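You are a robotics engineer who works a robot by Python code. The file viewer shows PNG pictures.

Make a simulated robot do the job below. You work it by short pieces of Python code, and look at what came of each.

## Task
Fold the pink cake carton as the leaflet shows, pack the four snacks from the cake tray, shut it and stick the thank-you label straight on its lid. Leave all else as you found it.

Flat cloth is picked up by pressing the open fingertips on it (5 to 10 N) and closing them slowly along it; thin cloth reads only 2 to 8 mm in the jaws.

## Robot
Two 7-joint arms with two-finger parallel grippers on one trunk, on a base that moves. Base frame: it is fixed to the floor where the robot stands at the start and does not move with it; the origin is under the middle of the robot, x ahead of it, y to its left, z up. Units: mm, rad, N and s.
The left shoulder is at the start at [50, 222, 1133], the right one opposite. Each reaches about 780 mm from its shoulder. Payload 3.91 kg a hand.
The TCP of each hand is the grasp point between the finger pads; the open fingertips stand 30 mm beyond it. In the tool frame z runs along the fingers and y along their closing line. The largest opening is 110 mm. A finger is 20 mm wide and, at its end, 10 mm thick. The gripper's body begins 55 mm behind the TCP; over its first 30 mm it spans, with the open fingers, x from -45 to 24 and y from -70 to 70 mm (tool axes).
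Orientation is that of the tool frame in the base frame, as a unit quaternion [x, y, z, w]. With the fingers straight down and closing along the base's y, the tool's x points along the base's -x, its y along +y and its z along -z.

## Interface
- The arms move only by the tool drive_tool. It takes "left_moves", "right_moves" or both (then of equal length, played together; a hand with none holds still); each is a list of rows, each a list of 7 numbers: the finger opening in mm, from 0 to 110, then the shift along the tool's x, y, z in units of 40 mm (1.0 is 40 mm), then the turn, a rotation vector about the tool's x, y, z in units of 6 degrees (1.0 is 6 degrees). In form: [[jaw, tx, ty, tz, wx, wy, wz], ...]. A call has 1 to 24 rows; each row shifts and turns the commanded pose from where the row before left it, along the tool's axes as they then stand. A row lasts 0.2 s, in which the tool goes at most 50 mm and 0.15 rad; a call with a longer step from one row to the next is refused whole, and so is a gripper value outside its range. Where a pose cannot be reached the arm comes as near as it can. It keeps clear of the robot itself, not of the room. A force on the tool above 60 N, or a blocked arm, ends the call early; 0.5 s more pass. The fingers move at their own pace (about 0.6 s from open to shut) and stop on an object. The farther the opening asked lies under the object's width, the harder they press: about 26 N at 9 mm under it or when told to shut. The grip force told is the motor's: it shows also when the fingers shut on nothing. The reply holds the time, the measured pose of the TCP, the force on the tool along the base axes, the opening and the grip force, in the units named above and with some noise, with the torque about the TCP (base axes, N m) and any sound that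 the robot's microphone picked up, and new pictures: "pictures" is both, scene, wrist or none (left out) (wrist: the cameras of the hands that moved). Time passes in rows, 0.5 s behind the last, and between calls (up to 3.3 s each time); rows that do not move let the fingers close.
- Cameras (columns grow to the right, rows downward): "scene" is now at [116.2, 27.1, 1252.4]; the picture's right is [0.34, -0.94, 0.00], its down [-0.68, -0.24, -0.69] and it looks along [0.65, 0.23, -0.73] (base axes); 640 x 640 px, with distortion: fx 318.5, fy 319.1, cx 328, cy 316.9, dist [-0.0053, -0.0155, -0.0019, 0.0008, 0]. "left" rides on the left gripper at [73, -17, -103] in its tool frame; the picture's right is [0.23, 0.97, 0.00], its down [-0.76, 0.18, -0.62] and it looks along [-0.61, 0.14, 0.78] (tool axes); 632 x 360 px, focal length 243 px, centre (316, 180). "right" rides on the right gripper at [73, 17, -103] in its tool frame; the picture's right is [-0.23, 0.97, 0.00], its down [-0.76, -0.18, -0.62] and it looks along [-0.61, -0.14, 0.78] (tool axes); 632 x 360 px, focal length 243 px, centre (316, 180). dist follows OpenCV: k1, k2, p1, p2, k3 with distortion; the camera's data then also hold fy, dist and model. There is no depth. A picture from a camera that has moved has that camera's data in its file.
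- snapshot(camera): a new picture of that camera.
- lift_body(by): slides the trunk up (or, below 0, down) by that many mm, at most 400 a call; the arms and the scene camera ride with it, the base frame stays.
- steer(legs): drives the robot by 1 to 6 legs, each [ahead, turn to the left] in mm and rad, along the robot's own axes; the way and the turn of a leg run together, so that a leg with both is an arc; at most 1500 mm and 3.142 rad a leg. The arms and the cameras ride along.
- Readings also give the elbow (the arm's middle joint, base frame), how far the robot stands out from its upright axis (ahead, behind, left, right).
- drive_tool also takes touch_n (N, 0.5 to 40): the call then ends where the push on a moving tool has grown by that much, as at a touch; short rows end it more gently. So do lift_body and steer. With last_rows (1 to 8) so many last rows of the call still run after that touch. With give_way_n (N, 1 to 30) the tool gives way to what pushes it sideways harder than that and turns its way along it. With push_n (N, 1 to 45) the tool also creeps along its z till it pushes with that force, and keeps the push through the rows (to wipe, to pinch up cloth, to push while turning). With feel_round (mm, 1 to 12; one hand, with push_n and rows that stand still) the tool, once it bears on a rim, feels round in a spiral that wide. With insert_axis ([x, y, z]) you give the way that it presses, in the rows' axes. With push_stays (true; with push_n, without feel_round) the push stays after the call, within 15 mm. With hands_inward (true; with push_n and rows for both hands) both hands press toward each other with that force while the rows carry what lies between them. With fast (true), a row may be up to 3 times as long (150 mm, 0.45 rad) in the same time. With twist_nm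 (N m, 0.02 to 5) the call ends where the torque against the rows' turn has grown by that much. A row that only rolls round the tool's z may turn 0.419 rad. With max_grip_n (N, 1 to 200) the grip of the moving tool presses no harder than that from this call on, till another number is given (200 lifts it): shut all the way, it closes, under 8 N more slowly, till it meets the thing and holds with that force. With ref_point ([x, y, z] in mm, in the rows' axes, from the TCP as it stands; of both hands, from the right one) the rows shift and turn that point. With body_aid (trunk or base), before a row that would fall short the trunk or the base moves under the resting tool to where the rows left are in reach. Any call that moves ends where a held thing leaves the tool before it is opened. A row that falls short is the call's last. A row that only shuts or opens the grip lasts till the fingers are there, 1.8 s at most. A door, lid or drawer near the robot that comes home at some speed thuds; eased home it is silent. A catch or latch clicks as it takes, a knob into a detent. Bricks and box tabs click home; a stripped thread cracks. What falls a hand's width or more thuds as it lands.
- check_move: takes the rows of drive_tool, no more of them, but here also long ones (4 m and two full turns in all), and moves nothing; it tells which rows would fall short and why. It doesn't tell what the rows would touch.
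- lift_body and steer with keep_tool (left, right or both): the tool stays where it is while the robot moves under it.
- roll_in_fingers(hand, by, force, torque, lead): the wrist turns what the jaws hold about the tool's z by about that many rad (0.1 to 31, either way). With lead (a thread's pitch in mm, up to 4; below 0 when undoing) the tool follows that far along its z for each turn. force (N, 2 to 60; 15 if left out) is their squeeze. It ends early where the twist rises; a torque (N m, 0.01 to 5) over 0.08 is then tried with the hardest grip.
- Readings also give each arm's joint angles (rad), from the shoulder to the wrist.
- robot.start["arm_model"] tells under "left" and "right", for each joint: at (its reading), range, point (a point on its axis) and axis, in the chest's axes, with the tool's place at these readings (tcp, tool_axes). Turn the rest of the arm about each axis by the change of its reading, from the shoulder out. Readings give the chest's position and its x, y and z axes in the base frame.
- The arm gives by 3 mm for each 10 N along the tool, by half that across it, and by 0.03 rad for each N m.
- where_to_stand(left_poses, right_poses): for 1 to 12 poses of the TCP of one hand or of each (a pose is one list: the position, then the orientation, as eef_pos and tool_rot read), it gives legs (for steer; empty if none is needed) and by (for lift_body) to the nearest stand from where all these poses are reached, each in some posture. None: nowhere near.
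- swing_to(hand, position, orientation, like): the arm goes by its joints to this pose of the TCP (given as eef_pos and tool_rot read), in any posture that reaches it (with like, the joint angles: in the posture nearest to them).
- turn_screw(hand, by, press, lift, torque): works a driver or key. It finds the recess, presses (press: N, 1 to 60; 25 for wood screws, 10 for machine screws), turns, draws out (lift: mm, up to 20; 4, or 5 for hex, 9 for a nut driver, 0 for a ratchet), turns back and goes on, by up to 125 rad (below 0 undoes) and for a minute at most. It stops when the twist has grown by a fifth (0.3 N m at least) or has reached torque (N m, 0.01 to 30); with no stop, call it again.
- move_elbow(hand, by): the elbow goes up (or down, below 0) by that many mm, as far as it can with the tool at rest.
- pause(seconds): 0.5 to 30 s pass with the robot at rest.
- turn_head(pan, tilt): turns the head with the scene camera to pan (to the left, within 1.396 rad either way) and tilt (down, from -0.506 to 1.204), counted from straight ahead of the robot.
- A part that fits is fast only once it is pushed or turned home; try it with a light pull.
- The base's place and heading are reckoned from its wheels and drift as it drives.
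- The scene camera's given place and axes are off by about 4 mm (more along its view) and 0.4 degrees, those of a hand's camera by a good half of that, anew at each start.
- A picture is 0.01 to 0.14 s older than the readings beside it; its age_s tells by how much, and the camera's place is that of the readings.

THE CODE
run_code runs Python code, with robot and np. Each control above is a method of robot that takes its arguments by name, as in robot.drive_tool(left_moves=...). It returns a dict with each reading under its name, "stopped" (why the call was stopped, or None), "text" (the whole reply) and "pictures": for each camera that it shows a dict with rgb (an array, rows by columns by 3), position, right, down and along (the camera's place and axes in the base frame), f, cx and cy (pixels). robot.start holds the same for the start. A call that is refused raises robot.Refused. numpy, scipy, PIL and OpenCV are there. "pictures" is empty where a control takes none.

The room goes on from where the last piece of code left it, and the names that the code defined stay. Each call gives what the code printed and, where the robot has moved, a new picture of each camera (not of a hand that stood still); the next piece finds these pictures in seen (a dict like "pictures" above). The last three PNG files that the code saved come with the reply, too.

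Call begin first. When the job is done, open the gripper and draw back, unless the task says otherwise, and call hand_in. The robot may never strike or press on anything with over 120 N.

Request:
begin()

```text
The code runs in /workdir/runs/start0.
time: 0.0
left_eef_pos: [327.2, 312.3, 1009.3]
left_tool_rot: [0.0, 1.0, 0.0, 0.0]
left_force: [-0.3, 0.1, -0.2]
left_ft_torque: [0.04, 0.01, 0.01]
left_opening: 110.0
left_grip_force: 0.0
left_joint angles: [-0.347, 1.953, 0.445, 2.213, 1.902, -1.414, 0.768]
left_elbow: [107.9, 493.1, 1237.1]
right_eef_pos: [361.6, -379.6, 989.8]
right_tool_rot: [0.001, 1.0, 0.0, -0.001]
right_force: [-0.8, -0.4, 0.3]
right_ft_torque: [0.0, -0.02, 0.0]
right_opening: 109.9
right_grip_force: 0.0
right_joint angles: [1.435, 1.428, -1.257, 1.99, -1.515, 1.742, -2.578]
right_elbow: [113.7, -515.3, 1131.2]
trunk travel left (down, up): [-375.0, 107.0]
robot x, y, heading: [-0.1, -2.3, -0.001]
stands out: [409.0, 293.0, 568.0, 577.0]
chest position: [0.6, 0.2, 1132.2]
chest axes: [[1.0, 0.0, 0.0], [0.0, 1.0, 0.0], [0.0, 0.0, 1.0]]
head pan, tilt: [0.342, 0.813]
at 0 s; pictures: scene, right, left
```

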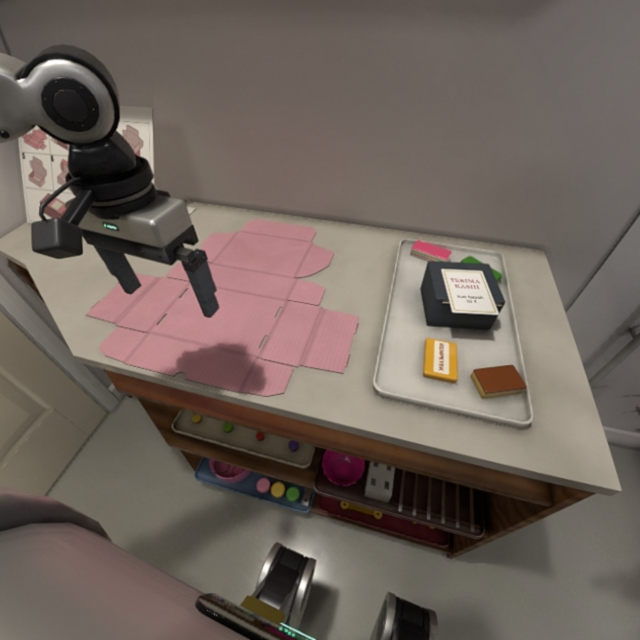

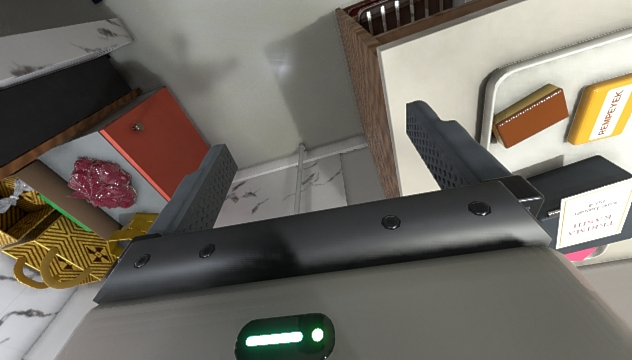

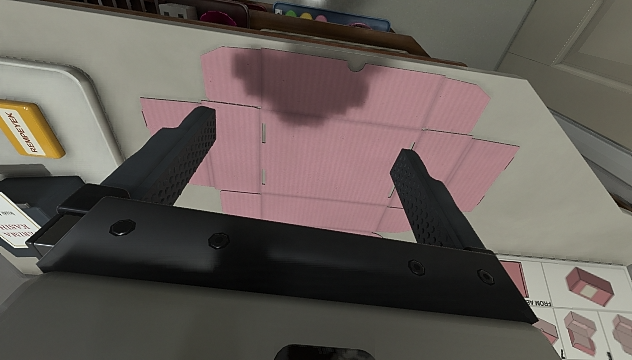

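```python
import numpy as np, cv2, json
from PIL import Image
print(robot.start.keys())
for k,v in robot.start.items():
    if k not in('pictures','text'): print(k, v)
p=robot.start['pictures']
for c in p:
    print(c,{k:v for k,v in p[c].items() if k!='rgb'})
im=Image.fromarray(p['scene']['rgb']); im.resize((1600,1600),Image.LANCZOS).save('s0.png')
```

```text
dict_keys(['stopped', 'text', 'time', 'left_eef_pos', 'left_tool_rot', 'left_force', 'left_ft_torque', 'left_opening', 'left_grip_force', 'left_joint angles', 'left_elbow', 'right_eef_pos', 'right_tool_rot', 'right_force', 'right_ft_torque', 'right_opening', 'right_grip_force', 'right_joint angles', 'right_elbow', 'trunk travel left (down, up)', 'robot x, y, heading', 'stands out', 'chest position', 'chest axes', 'head pan, tilt', 'pictures', 'arm_model'])
stopped None
time 0.0
left_eef_pos [327.2, 312.3, 1009.3]
left_tool_rot [0.0, 1.0, 0.0, 0.0]
left_force [-0.3, 0.1, -0.2]
left_ft_torque [0.04, 0.01, 0.01]
left_opening 110.0
left_grip_force 0.0
left_joint angles [-0.347, 1.953, 0.445, 2.213, 1.902, -1.414, 0.768]
left_elbow [107.9, 493.1, 1237.1]
right_eef_pos [361.6, -379.6, 989.8]
right_tool_rot [0.001, 1.0, 0.0, -0.001]
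right_force [-0.8, -0.4, 0.3]
right_ft_torque [0.0, -0.02, 0.0]
right_opening 109.9
right_grip_force 0.0
right_joint angles [1.435, 1.428, -1.257, 1.99, -1.515, 1.742, -2.578]
right_elbow [113.7, -515.3, 1131.2]
trunk travel left (down, up) [-375.0, 107.0]
robot x, y, heading [-0.1, -2.3, -0.001]
stands out [409.0, 293.0, 568.0, 577.0]
chest position [0.6, 0.2, 1132.2]
chest axes [[1.0, 0.0, 0.0], [0.0, 1.0, 0.0], [0.0, 0.0, 1.0]]
head pan, tilt [0.342, 0.813]
arm_model {'left': {'at': [-0.34697, 1.95372, 0.44558, 2.21395, 1.90276, -1.41441, 0.76829], 'range': [[-1.15192, 2.96706], [-0.40143, 2.56563], [-2.56563, 2.56563], [0.03491, 2.51327], [-2.86234, 2.86234], [-2.00713, 2.00713], [-3.00197, 3.00197]], 'point': [[50.0, 157.8, 0.0], [50.0, 222.2, 0.0], [61.3, 305.1, 31.4], [107.5, 495.1, 106.0], [186.9, 444.8, 98.1], [326.3, 310.7, 67.6], [326.3, 310.7, 12.6]], 'axis': [[0.0, -1.0, 0.0], [0.9404, 0.0, -0.34], [-0.1271, -0.9275, -0.3514], [0.1207, 0.3372, -0.9337], [-0.7116, 0.6851, 0.1555], [-0.6937, -0.7203, -0.0008], [-0.0007, -0.0004, 1.0]], 'slides': [False, False, False, False, False, False, False], 'tcp': [326.4, 310.7, -122.4], 'tool_axes': [[-1.0, -0.0018, -0.0007], [-0.0018, 1.0, 0.0004], [0.0007, 0.0004, -1.0]]}, 'right': {'at': [1.43379, 1.4282, -1.25716, 1.9902, -1.51529, 1.74131, -2.5775], 'range': [[-1.15192, 2.96706], [-0.40143, 2.56563], [-2.56563, 2.56563], [0.03491, 2.51327], [-2.86234, 2.86234], [-2.00713, 2.00713], [-3.00197, 3.00197]], 'point': [[50.0, -157.8, 0.0], [50.0, -222.2, 0.0], [62.6, -310.6, -1.7], [111.4, -514.1, -2.2], [198.7, -482.6, 14.5], [361.8, -379.5, 47.7], [361.8, -379.5, -7.3]], 'axis': [[0.0, -1.0, 0.0], [-0.1366, 0.0, -0.9906], [0.1408, -0.9899, -0.0194], [-0.1726, -0.0438, 0.984], [0.8331, 0.5265, 0.1696], [-0.5343, 0.8453,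 0.0003], [-0.0002, 0.0002, -1.0]], 'slides': [False, False, False, False, False, False, False], 'tcp': [361.8, -379.4, -142.3], 'tool_axes': [[-1.0, 0.0004, 0.0002], [0.0004, 1.0, 0.0002], [-0.0002, 0.0002, -1.0]]}}
scene {'position': array([ 116.2,   27.1, 1252.4]), 'right': array([ 0.3359, -0.9419,  0.    ]), 'down': array([-0.6843, -0.244 , -0.6872]), 'along': array([ 0.6472,  0.2308, -0.7265]), 'f': 318.5, 'cx': 328.0, 'cy': 316.9, 'fy': 319.1, 'dist': array([-0.0053, -0.0155, -0.0019,  0.0008,  0.    ]), 'model': 'radial', 'age_s': 0.114}
right {'position': array([ 289.8, -360.7, 1093.9]), 'right': array([2.270e-01, 9.739e-01, 3.000e-04]), 'down': array([ 0.7609, -0.1775,  0.6241]), 'along': array([ 0.6078, -0.1414, -0.7814]), 'f': 243.3, 'cx': 316.0, 'cy': 180.0, 'age_s': 0.122}
left {'position': array([ 253.7,  293.2, 1113. ]), 'right': array([-2.294e-01,  9.733e-01, -8.000e-04]), 'down': array([0.7614, 0.18  , 0.6228]), 'along': array([ 0.6064,  0.1422, -0.7824]), 'f': 243.3, 'cx': 316.0, 'cy': 180.0, 'age_s': 0.119}
at 0 s; pictures: s0.png
```

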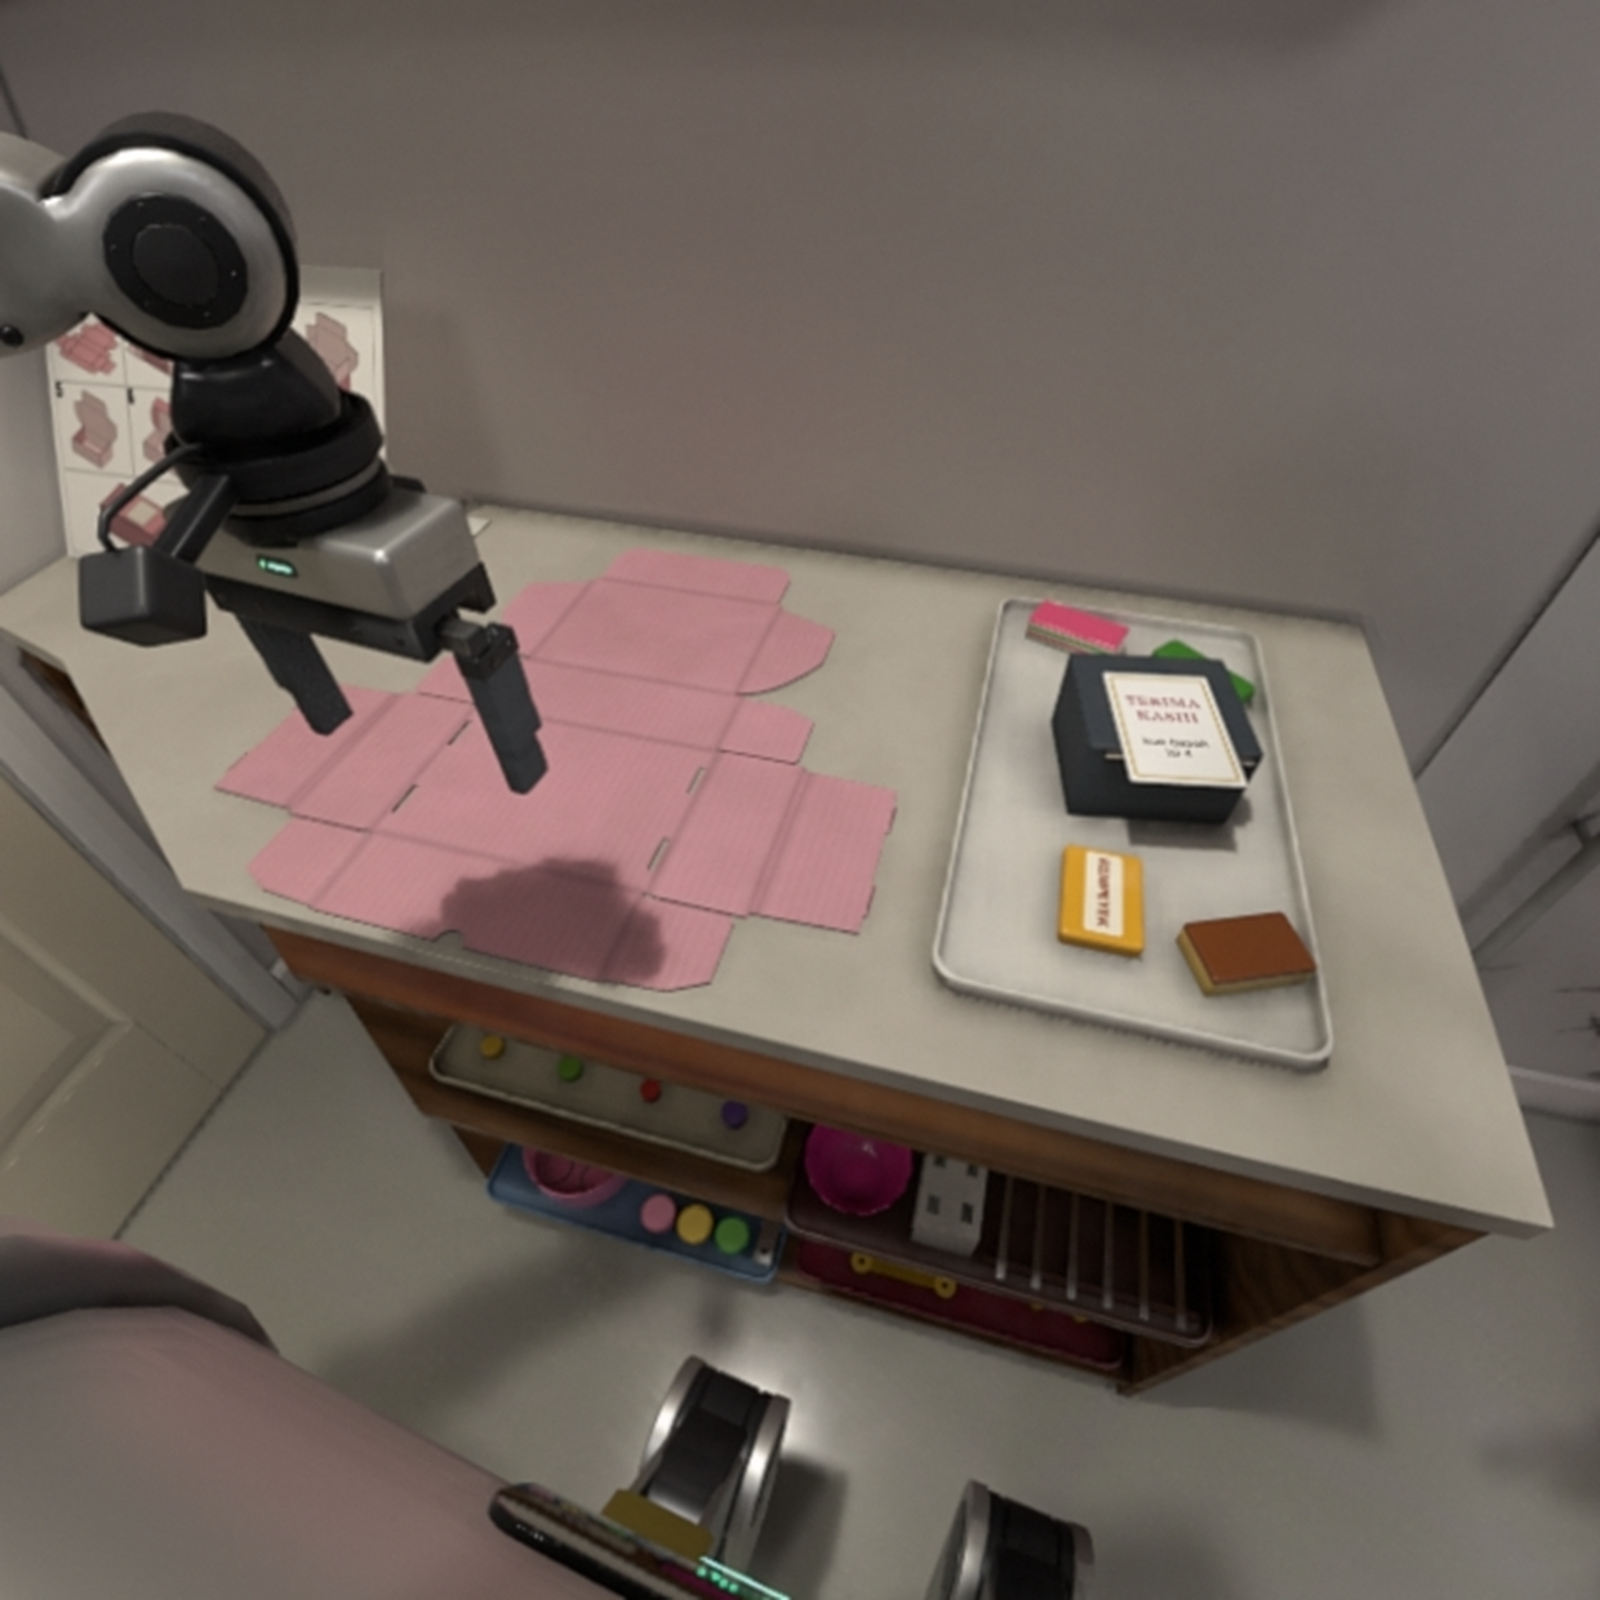

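```python
from scipy.spatial.transform import Rotation as Rot
np.set_printoptions(precision=1,suppress=True,linewidth=160)
def ray(c,u,v):
    fy=c.get('fy',c['f'])
    if 'dist' in c and c['dist'] is not None:
        K=np.array([[c['f'],0,c['cx']],[0,fy,c['cy']],[0,0,1.]])
        x,y=cv2.undistortPoints(np.array([[[u,v]]],float),K,np.array(c['dist'],float))[0,0]
    else:
        x,y=(u-c['cx'])/c['f'],(v-c['cy'])/fy
    d=np.array(c['right'])*x+np.array(c['down'])*y+np.array(c['along'])
    return np.array(c['position'],float),d/np.linalg.norm(d)
def onz(c,u,v,z):
    o,d=ray(c,u,v); return o+d*(z-o[2])/d[2]
def onplane(c,u,v,p0,n):
    o,d=ray(c,u,v); n=np.array(n,float); return o+d*np.dot(np.array(p0)-o,n)/np.dot(d,n)
def proj(c,P):
    P=np.atleast_2d(np.array(P,float))-np.array(c['position'])
    X=np.stack([P@np.array(c['right']),P@np.array(c['down']),P@np.array(c['along'])],1)
    fy=c.get('fy',c['f'])
    K=np.array([[c['f'],0,c['cx']],[0,fy,c['cy']],[0,0,1.]])
    D=np.array(c['dist'],float) if 'dist' in c else np.zeros(5)
    uv=cv2.projectPoints(X,np.zeros(3),np.zeros(3),K,D)[0][:,0]
    return uv
def tri(*obs):
    A=np.zeros((3,3));b=np.zeros(3)
    rs=[ray(*o) for o in obs]
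    for o,d in rs:
        M=np.eye(3)-np.outer(d,d);A+=M;b+=M@o
    P=np.linalg.solve(A,b)
    return P,[float(np.linalg.norm(np.cross(P-o,d))) for o,d in rs]
def crop(c,x0,y0,x1,y1,s,name,grid=0,gain=1.0):
    a=c['rgb'] if isinstance(c,dict) else c
    a=np.clip(a[y0:y1,x0:x1].astype(float)*gain,0,255).astype(np.uint8)
    a=cv2.resize(a,None,fx=s,fy=s,interpolation=cv2.INTER_CUBIC)
    a=np.ascontiguousarray(a)
    if grid:
        for x in range((x0//grid+1)*grid,x1,grid):
            X=int((x-x0+0.5)*s); cv2.line(a,(X,0),(X,8),(0,255,255),1); cv2.putText(a,str(x),(X-12,20),0,0.4,(0,255,255),1)
        for y in range((y0//grid+1)*grid,y1,grid):
            Y=int((y-y0+0.5)*s); cv2.line(a,(0,Y),(8,Y),(0,255,255),1); cv2.putText(a,str(y),(10,Y+4),0,0.4,(0,255,255),1)
    Image.fromarray(a).save(name); return a
S0=p['scene'];L0=p['left']
for a,b in [((358,317),(141,97)),((343,372),(141,97)),((87,315),(519,146)),((181,373),(356,68))]:
    print(tri((S0,*a),(L0,*b)))
```

```text
(array([420.4, 112. , 870.7]), [41.111203870934055, 41.11120387093384])
(array([408.2, 103.2, 805.4]), [3.380637717750247, 3.380637717750523])
(array([370.3, 642.7, 785.2]), [0.5350586019317842, 0.5350586019317898])
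(array([315.1, 357.8, 802. ]), [2.2315861256630756, 2.2315861256629104])
at 0 s; pictures: none, as the robot has not moved
```

```python
for n,(u,v) in dict(leafBL=(27,222),leafR=(196,208),tabFL=(74,355),tabFR=(620,490),tabBR=(546,249),tabBL=(0,240),trayFL=(374,392),trayFR=(531,427),trayBL=(401,240),trayBR=(503,255),
   bFL=(146,331),bFR=(259,358),bBR=(289,300),bBL=(190,283),frontL=(125,363),frontR=(241,392),lidhR=(295,277),lidhL=(210,262),lidfR=(312,241),lidfL=(238,231),tuckR=(315,228),sideRF=(343,372),sideRB=(358,317),sideLF=(87,315)).items():
    print(n,onz(S0,u,v,800))

ST={'r':robot.start}
def upd(r):
    if 'left_eef_pos' in r: ST['r']=r
    return r
def pose(h):
    r=ST['r']; return np.array(r[h+'_eef_pos'],float),Rot.from_quat(r[h+'_tool_rot']).as_matrix()
def frame(z,y=None,x=None):
    z=np.array(z,float);z/=np.linalg.norm(z)
    if y is not None:
        y=np.array(y,float);y-=z*(y@z);y/=np.linalg.norm(y);x=np.cross(y,z)
    else:
        x=np.array(x,float);x-=z*(x@z);x/=np.linalg.norm(x);y=np.cross(z,x)
    return np.stack([x,y,z],1)
def Q(R): return Rot.from_matrix(R).as_quat().tolist()
def Rz(d): return Rot.from_euler('z',d,degrees=True).as_matrix()
def Rx(d): return Rot.from_euler('x',d,degrees=True).as_matrix()
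def Ry(d): return Rot.from_euler('y',d,degrees=True).as_matrix()
DOWN=frame([0,0,-1],y=[0,1,0])
def rows_between(p0,R0,p1,R1,jaw,step=30,astep=0.12,n=None):
    p0=np.array(p0,float);p1=np.array(p1,float)
    rv=Rot.from_matrix(R0.T@R1).as_rotvec()
    if n is None: n=max(1,int(np.ceil(max(np.linalg.norm(p1-p0)/step,np.linalg.norm(rv)/astep))))
    rows=[];R=R0.copy()
    for i in range(n):
        d=R.T@((p1-p0)/n)
        rows.append([float(jaw),*(d/40).tolist(),*(np.degrees(rv/n)/6).tolist()])
        R=R@Rot.from_rotvec(rv/n).as_matrix()
    return rows
def show(r,hands=('left','right')):
    s=f"t={r['time']} stopped={r['stopped']}"
    for h in hands:
        R=Rot.from_quat(r[h+'_tool_rot']).as_matrix()
        s+=f"\n {h}: p={r[h+'_eef_pos']} z={np.round(R[:,2],2).tolist()} y={np.round(R[:,1],2).tolist()} F={r[h+'_force']} T={r[h+'_ft_torque']} open={r[h+'_opening']} g={r[h+'_grip_force']}"
    for k in r:
        if 'sound' in k or 'heard' in k: s+=f"\n {k}: {r[k]}"
    print(s)
```

```text
leafBL [ 577.5 1087.1  800. ]
leafR [798.  676.1 800. ]
tabFL [279.3 564.1 800. ]
tabFR [ 352.1 -296.3  800. ]
tabBR [ 914.5 -257.3  800. ]
tabBL [ 488.5 1074.3  800. ]
trayFL [388.3  46.  800. ]
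trayFR [ 408.5 -187.7  800. ]
trayBL [832.8  86.6 800. ]
trayBR [ 851.6 -156.1  800. ]
bFL [369.1 481.5 800. ]
bFR [385.9 251.1 800. ]
bBR [537.2 262.5 800. ]
bBL [513.4 487.9 800. ]
frontL [297.5 464.6 800. ]
frontR [316.6 246.6 800. ]
lidhR [609.1 280.5 800. ]
lidhL [592.3 489.9 800. ]
lidfR [753.1 297.1 800. ]
lidfL [731.2 497.3 800. ]
tuckR [812.6 312.1 800. ]
sideRF [407.7 104.3 800. ]
sideRB [538.6 115.5 800. ]
sideLF [362.5 622.7 800. ]
at 0 s; pictures: none, as the robot has not moved
```

```python
def drive(**kw):
    r=robot.drive_tool(**kw); upd(r); return r
def go(h,p1,R1=None,jaw=None,step=35,astep=0.13,n=None,hold=0,verbose=True,**kw):
    p0,R0=pose(h)
    if R1 is None: R1=R0
    if jaw is None: jaw=JAW[h]
    JAW[h]=jaw
    rows=rows_between(p0,R0,p1,R1,jaw,step,astep,n)+[[float(jaw),0,0,0,0,0,0]]*hold
    while rows:
        r=drive(**{h+'_moves':rows[:24]},**kw); rows=rows[24:]
        if r['stopped']: break
    if verbose: show(r,(h,))
    return r
JAW={'left':110,'right':110}
r=go('left',[330,150,1020],DOWN)
print(r['text'])
r=upd(robot.turn_head(pan=0.85,tilt=0.45)); S1=r['pictures']['scene']
crop(S1,160,160,480,480,4,'a.png',grid=20)
```

```text
t=1.5 stopped=None
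 left: p=[330.1, 146.2, 1021.6] z=[-0.0, 0.0, -1.0] y=[-0.0, 1.0, 0.0] F=[-0.5, 0.6, -0.3] T=[0.01, 0.0, -0.02] open=110.0 g=0.0
time: 1.5
left_eef_pos: [330.1, 146.2, 1021.6]
left_tool_rot: [-0.002, 1.0, 0.002, 0.0]
left_force: [-0.5, 0.6, -0.3]
left_ft_torque: [0.01, 0.0, -0.02]
left_opening: 110.0
left_grip_force: 0.0
left_joint angles: [-0.733, 2.466, 0.935, 2.208, 2.077, -1.203, 1.229]
left_elbow: [220.2, 394.4, 1307.3]
right_eef_pos: [361.6, -379.5, 989.8]
right_tool_rot: [0.001, 1.0, 0.0, -0.001]
right_force: [-0.5, 0.3, 0.2]
right_ft_torque: [-0.01, -0.03, 0.01]
right_opening: 109.9
right_grip_force: 0.0
right_joint angles: [1.431, 1.428, -1.258, 1.991, -1.517, 1.738, -2.578]
right_elbow: [115.0, -515.3, 1133.8]
left joints allow a turn about the tool's z of: [4.363, -1.745]
trunk travel left (down, up): [-375.0, 107.0]
robot x, y, heading: [-0.1, -2.3, -0.001]
stands out: [409.0, 293.0, 467.0, 577.0]
chest position: [-1.1, 0.2, 1133.2]
chest axes: [[1.0, 0.0, 0.0001], [0.0, 1.0, -0.0001], [-0.0001, 0.0001, 1.0]]
head pan, tilt: [0.342, 0.813]
at 3 s; pictures: scene, left, a.png
```

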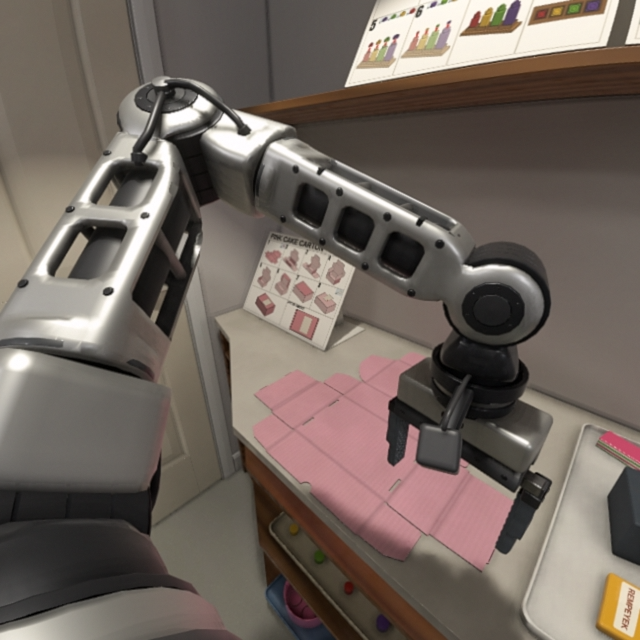

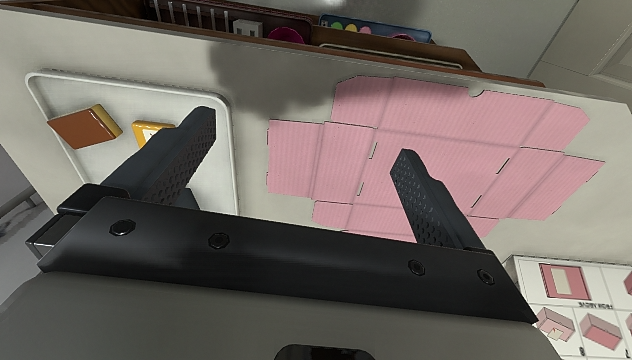

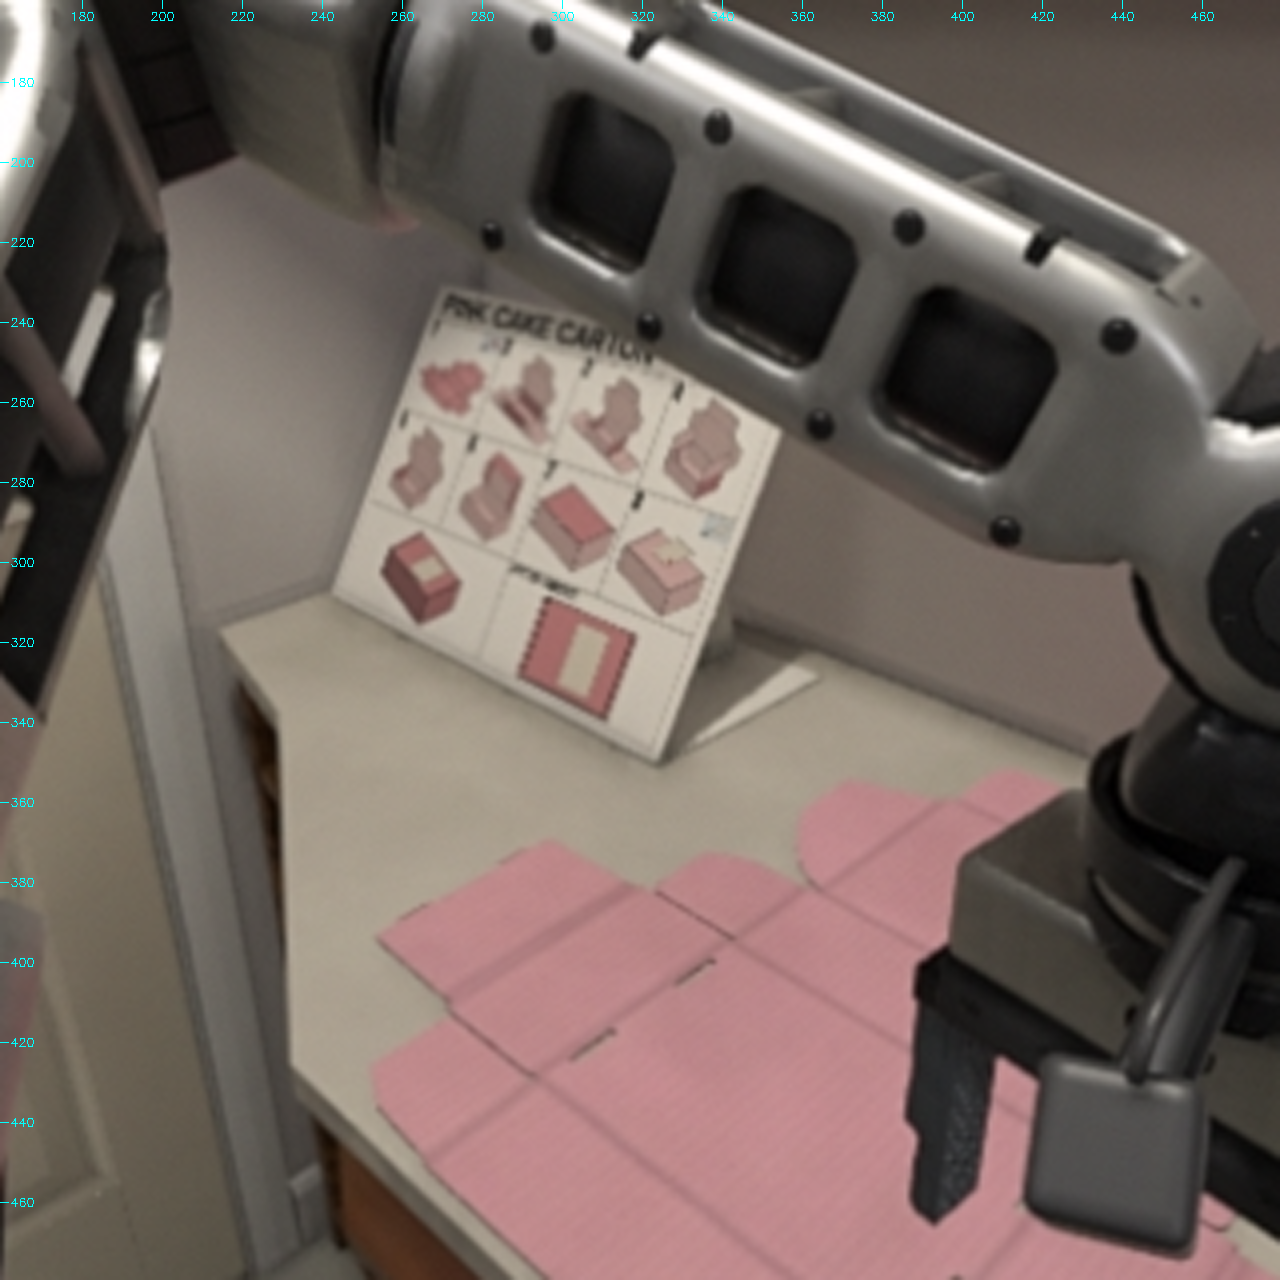

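```python
A=onz(S1,242,308,800);B=onz(S1,324,350,800);print(A,B)
L1=seen['left']
print(tri((S1,324,350),(L1,513,256)))
print(tri((S1,355,266),(S0,153,108)))
n=np.cross(B-A,[0,0,1]);n/=np.linalg.norm(n);print(n)
# shelf
print(ray(S1,400,97),ray(S1,600,67))
for x in (650,700,750): print(onplane(S1,400,110,[x,0,0],[1,0,0]),onplane(S1,600,85,[x,0,0],[1,0,0]))
print(robot.check_move(left_moves=rows_between(*pose('left'),[450,720,980],frame([0.75,0.55,-0.35],x=[0,0,-1]),110,n=10)))
```

```text
[ 574.5 1090.8  800. ] [611.3 666.4 800. ]
(array([616.7, 669.9, 798.6]), [2.7264677243669384, 2.726467724367164])
(array([ 480.1,  411.9, 1136.6]), [14.36668629345776, 14.366686293457446])
[-1.  -0.1  0. ]
(array([ 101.5,   69.8, 1285.3]), array([0.8, 0.6, 0.2])) (array([ 101.5,   69.8, 1285.3]), array([1. , 0.2, 0.2]))
[ 650.   495.3 1371.4] [ 650.   196.1 1373.7]
[ 700.   534.1 1379.2] [ 700.   207.6 1381.8]
[ 750.   572.9 1387.1] [ 750.   219.2 1389.8]
{'stopped': None, 'text': 'every row is in reach', 'every row is in reach': '', 'pictures': {}}
at 3 s; pictures: scene
```

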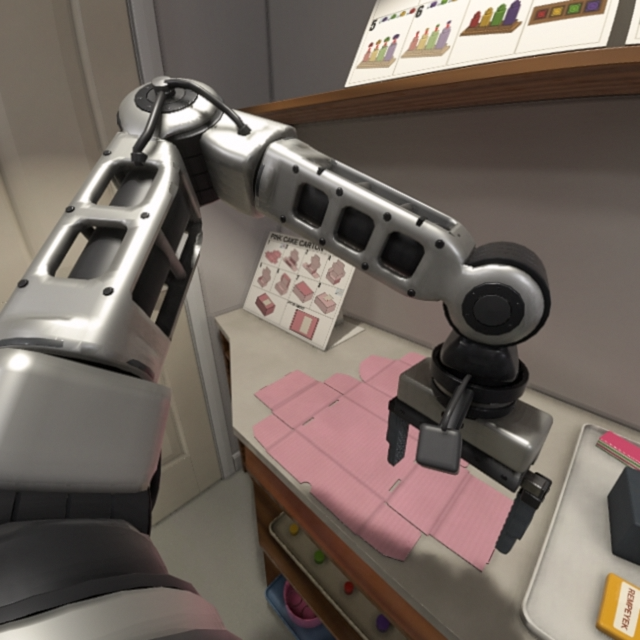

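```python
Rl=frame([0.8,0.3,-0.5],x=[0,0,-1])
print(robot.check_move(left_moves=rows_between(*pose('left'),[470,800,1000],Rl,110,n=10))['text'])
r=go('left',[470,800,1000],Rl)
c=robot.snapshot(camera='left')['pictures']['left']
a=np.rot90(c['rgb'],2); crop(a,0,0,632,360,2.5,'a.png')
```

```text
every row is in reach
t=8.0 stopped=None
 left: p=[469.2, 799.2, 1000.7] z=[0.81, 0.3, -0.51] y=[-0.35, 0.94, -0.0] F=[-0.6, 0.7, 0.3] T=[0.01, 0.03, 0.02] open=110.0 g=0.0
at 8 s; pictures: scene, left, a.png
```

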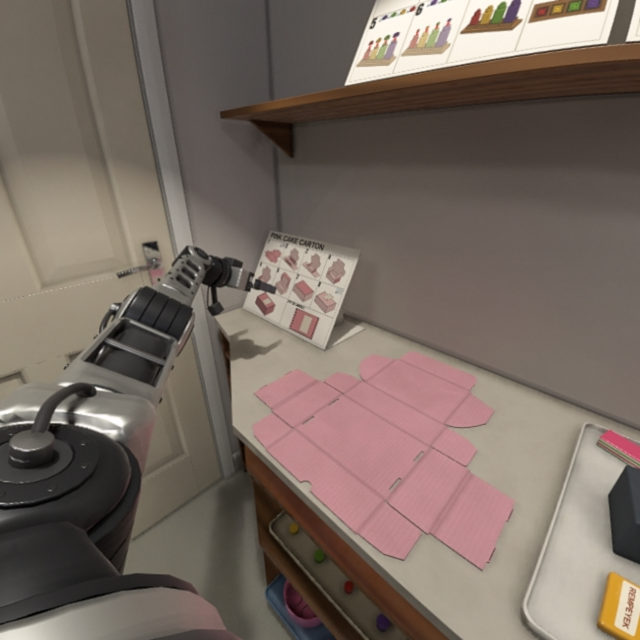

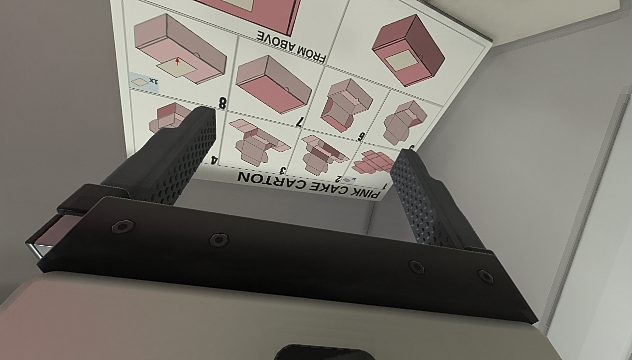

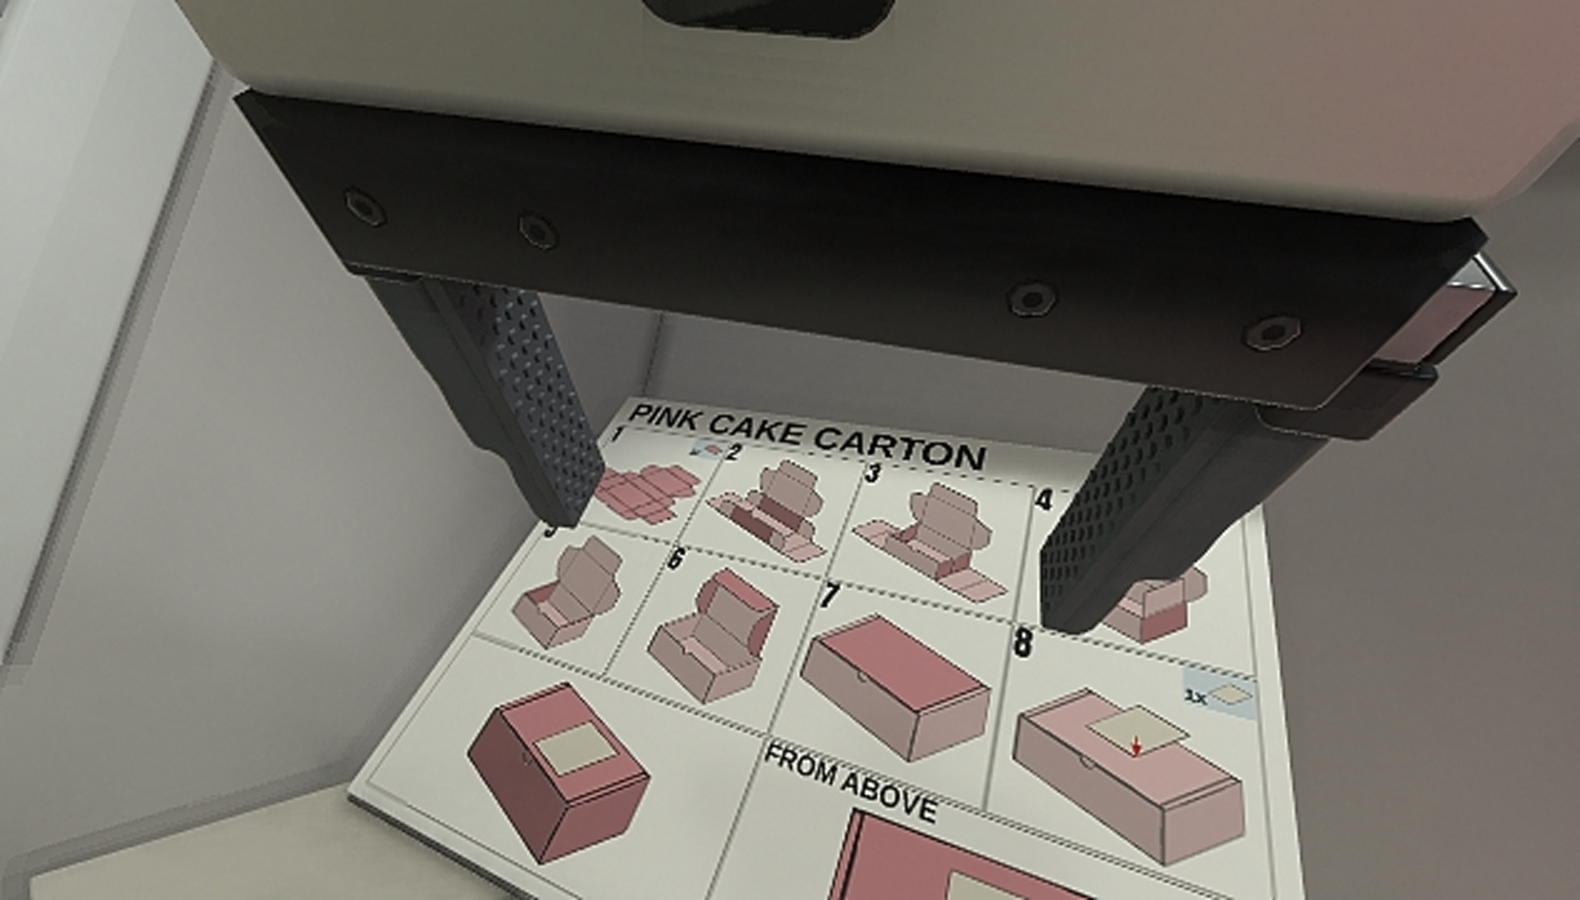

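```python
Ra=frame([0.65,0.15,-0.72],x=[0,0,-1])
print(robot.check_move(left_moves=rows_between(*pose('left'),[545,800,1020],Ra,110,n=6))['text'])
r=go('left',[545,800,1020],Ra)
c=robot.snapshot(camera='left')['pictures']['left']; LF1=c
a=np.rot90(c['rgb'],2); crop(a,130,130,632,360,3.2,'a.png')
```

```text
left hand would fall short: row 1, 2, 3, 4, 5, 6 (row 1: the arm is stretched; short by 10.0 mm and 0.035 rad; no clear posture reaches the last pose from here; with body_aid the robot looks for a place from which the rows are in reach)
t=8.8 stopped=None
 left: p=[472.7, 797.6, 1000.4] z=[0.8, 0.3, -0.52] y=[-0.35, 0.94, 0.0] F=[0.6, 0.3, -0.7] T=[0.03, -0.01, 0.0] open=110.0 g=0.1
at 9 s; pictures: scene, left, a.png
```

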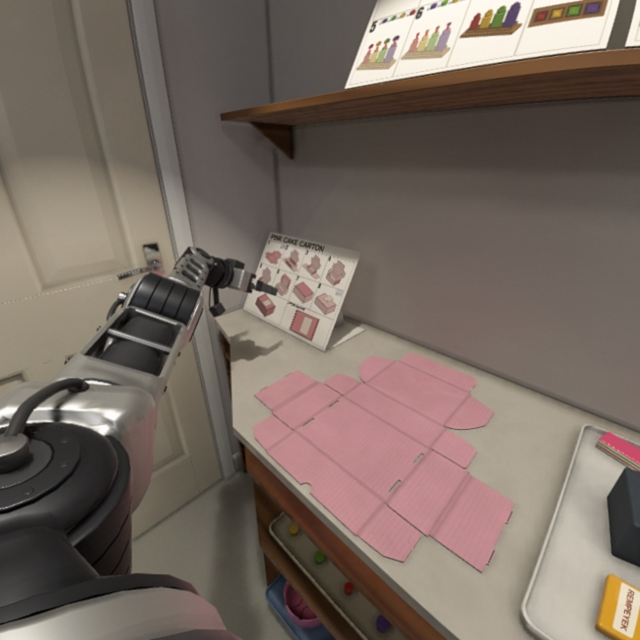

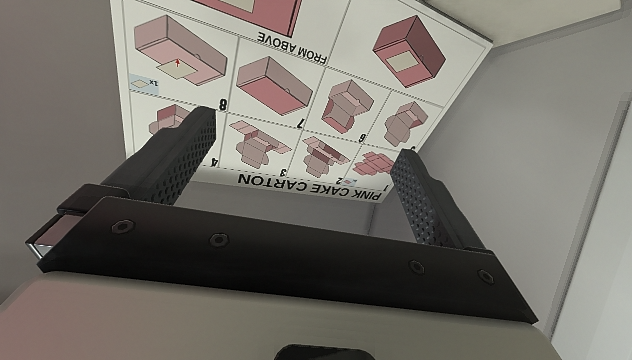

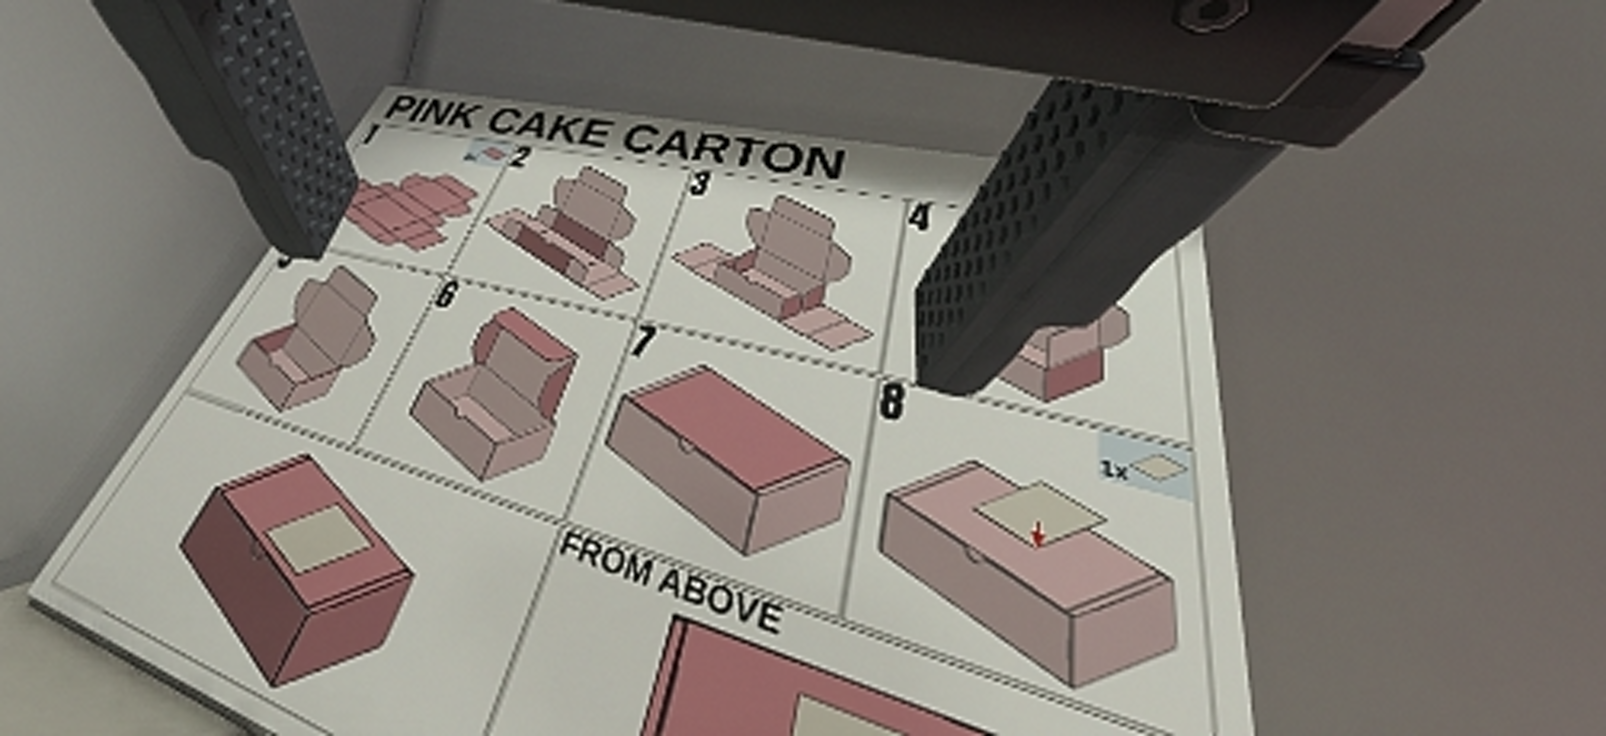

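```python
Ra=frame([0.85,0.15,-0.45],x=[0,0,-1])
r=go('left',[515,730,1040],Ra)
c=robot.snapshot(camera='left')['pictures']['left']; LF1=c
a=np.rot90(c['rgb'],2); crop(a,100,130,600,360,3.2,'a.png')
Ra=frame([0.65,0.25,-0.72],x=[0,0,-1])
r=go('left',[490,720,930],Ra)
c=robot.snapshot(camera='left')['pictures']['left']; LF2=c
a=np.rot90(c['rgb'],2); crop(a,100,130,600,360,3.2,'b.png')
```

```text
t=10.0 stopped=None
 left: p=[513.7, 731.5, 1040.1] z=[0.87, 0.15, -0.47] y=[-0.17, 0.99, -0.0] F=[-0.3, 0.1, 0.2] T=[-0.01, 0.0, -0.01] open=110.0 g=0.0
t=11.3 stopped=None
 left: p=[490.3, 721.0, 928.4] z=[0.65, 0.26, -0.71] y=[-0.36, 0.93, 0.01] F=[1.0, -0.5, -0.2] T=[-0.01, 0.0, 0.01] open=110.0 g=0.0
at 11 s; pictures: scene, left, a.png, b.png
```

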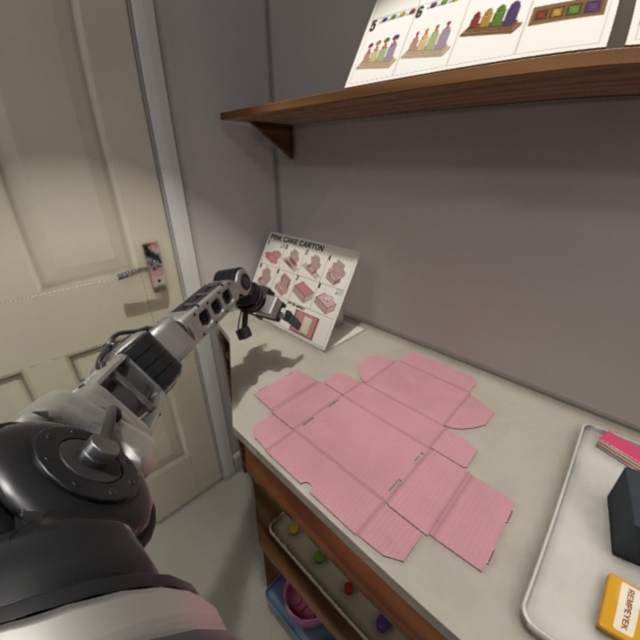

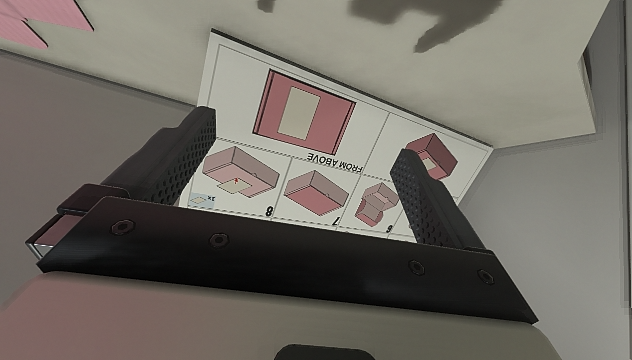

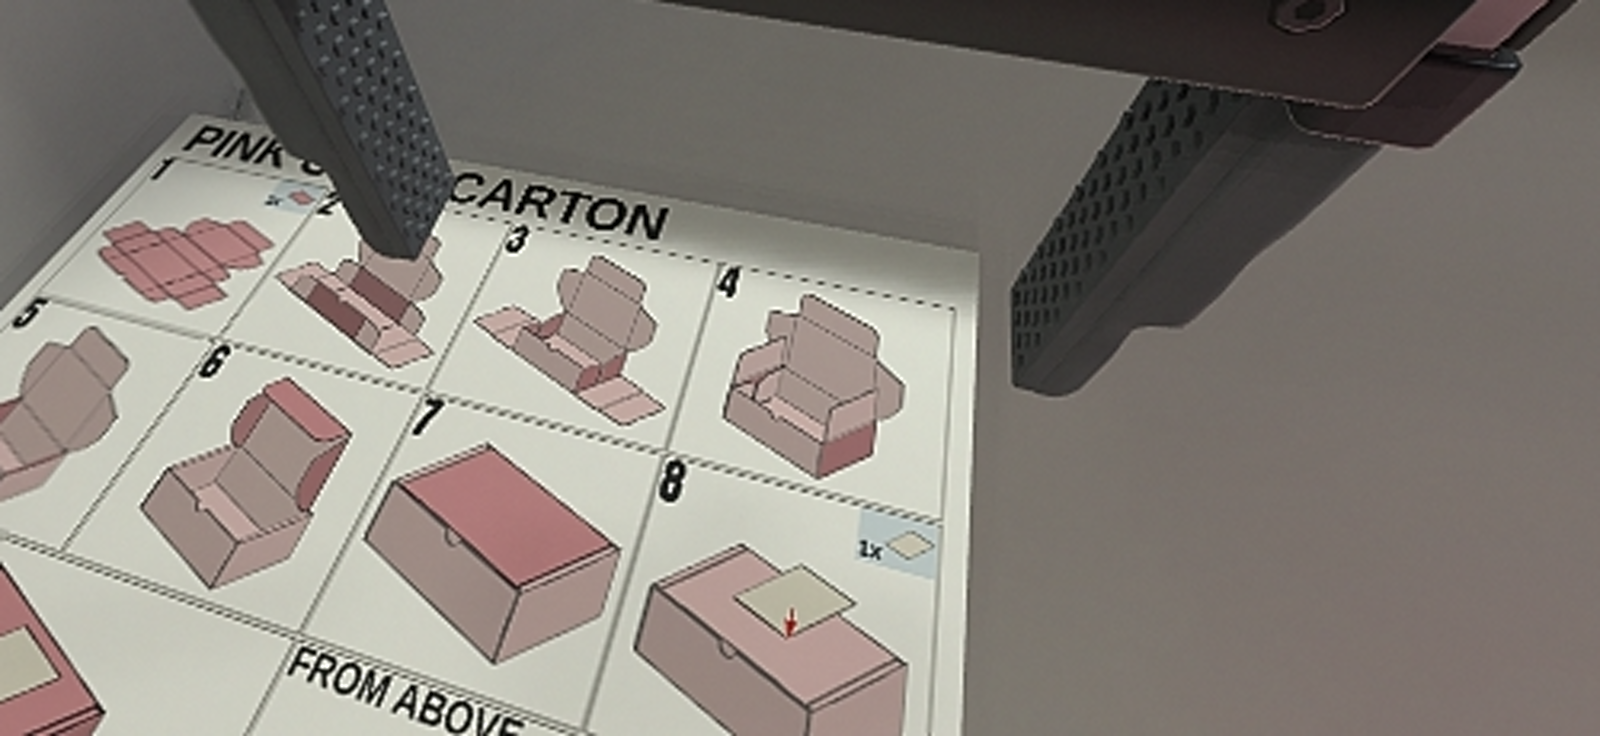

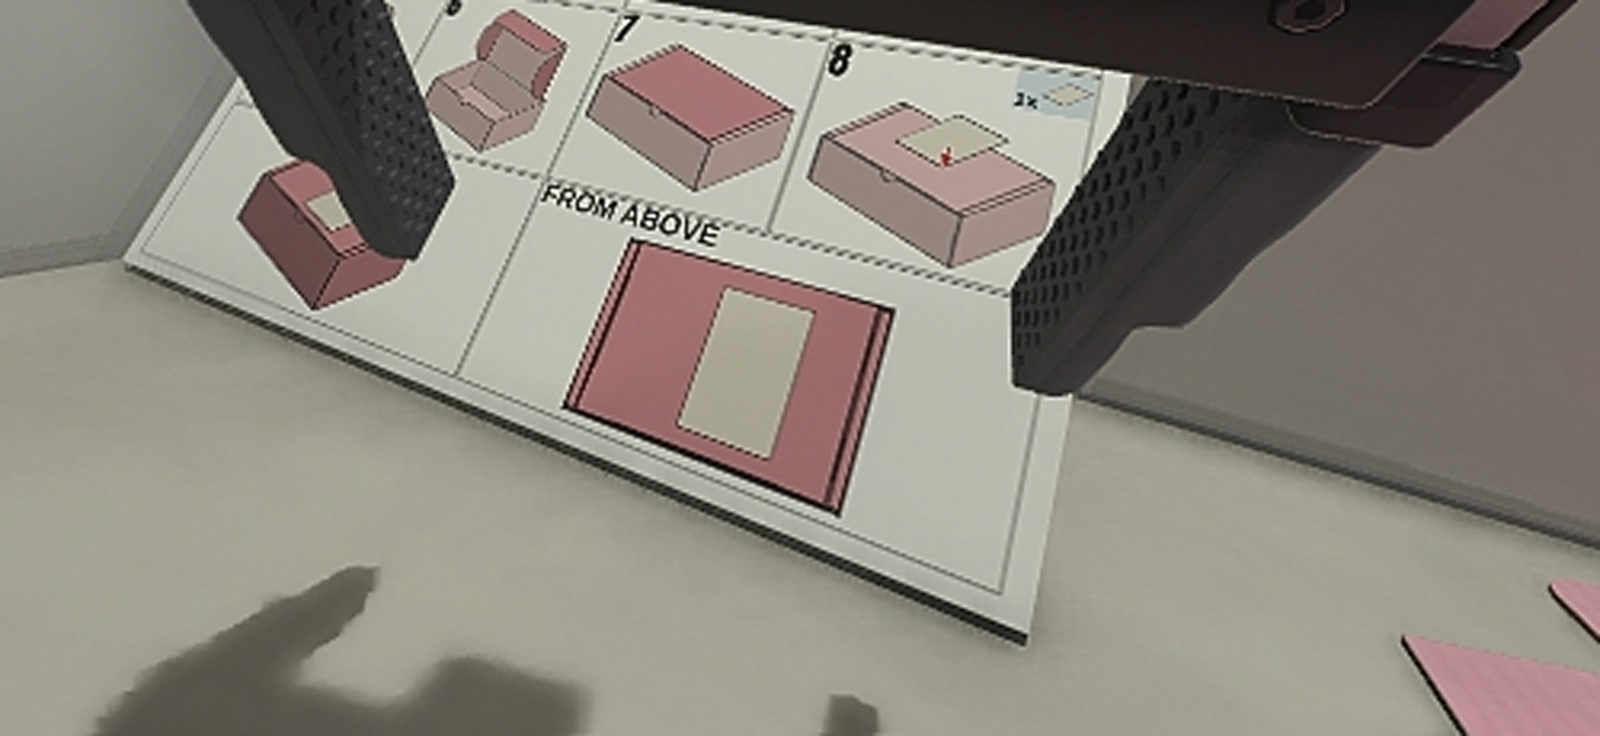

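```python
r=go('left',[420,600,1030],frame([0.4,0.15,-0.9],x=[-1,0,0]))
r=go('left',[330,310,1010],DOWN)
r=upd(robot.turn_head(pan=1.39,tilt=1.0)); Image.fromarray(r['pictures']['scene']['rgb']).save('a.png'); SL=r['pictures']['scene']
r=upd(robot.turn_head(pan=-1.39,tilt=1.0)); Image.fromarray(r['pictures']['scene']['rgb']).save('b.png'); SR=r['pictures']['scene']
r=upd(robot.turn_head(pan=0.0,tilt=1.2)); SD=r['pictures']['scene']
print(r['text'])
```

```text
t=12.7 stopped=None
 left: p=[419.0, 600.4, 1030.0] z=[0.4, 0.15, -0.9] y=[0.0, 0.99, 0.16] F=[-0.6, -0.3, -0.6] T=[-0.04, -0.07, -0.01] open=110.0 g=0.0
t=15.6 stopped=None
 left: p=[330.3, 311.8, 1013.9] z=[0.0, -0.0, -1.0] y=[-0.0, 1.0, -0.0] F=[-1.1, -0.1, 0.1] T=[0.01, 0.01, 0.0] open=110.0 g=0.1
time: 21.8
left_eef_pos: [330.3, 311.8, 1013.8]
left_tool_rot: [-0.002, 1.0, -0.002, 0.002]
left_force: [-0.1, -1.0, 0.2]
left_ft_torque: [0.02, 0.03, 0.01]
left_opening: 110.0
left_grip_force: 0.1
left_joint angles: [-0.271, 2.028, 0.342, 2.197, 1.957, -1.344, 0.728]
left_elbow: [104.8, 487.6, 1258.2]
right_eef_pos: [361.6, -379.6, 989.8]
right_tool_rot: [0.001, 1.0, 0.0, -0.001]
right_force: [-0.6, -0.5, -0.3]
right_ft_torque: [0.01, 0.01, 0.01]
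right_opening: 109.9
right_grip_force: 0.0
right_joint angles: [1.436, 1.428, -1.253, 1.99, -1.513, 1.747, -2.578]
right_elbow: [112.4, -513.0, 1129.3]
trunk travel left (down, up): [-375.0, 107.0]
robot x, y, heading: [-0.1, -2.3, -0.001]
stands out: [409.0, 293.0, 560.0, 577.0]
chest position: [-0.7, 0.2, 1129.5]
chest axes: [[1.0, 0.0, 0.0], [0.0, 1.0, 0.0], [0.0, 0.0, 1.0]]
head pan, tilt: [0.002, 1.199]
at 22 s; pictures: scene, left, a.png, b.png
```

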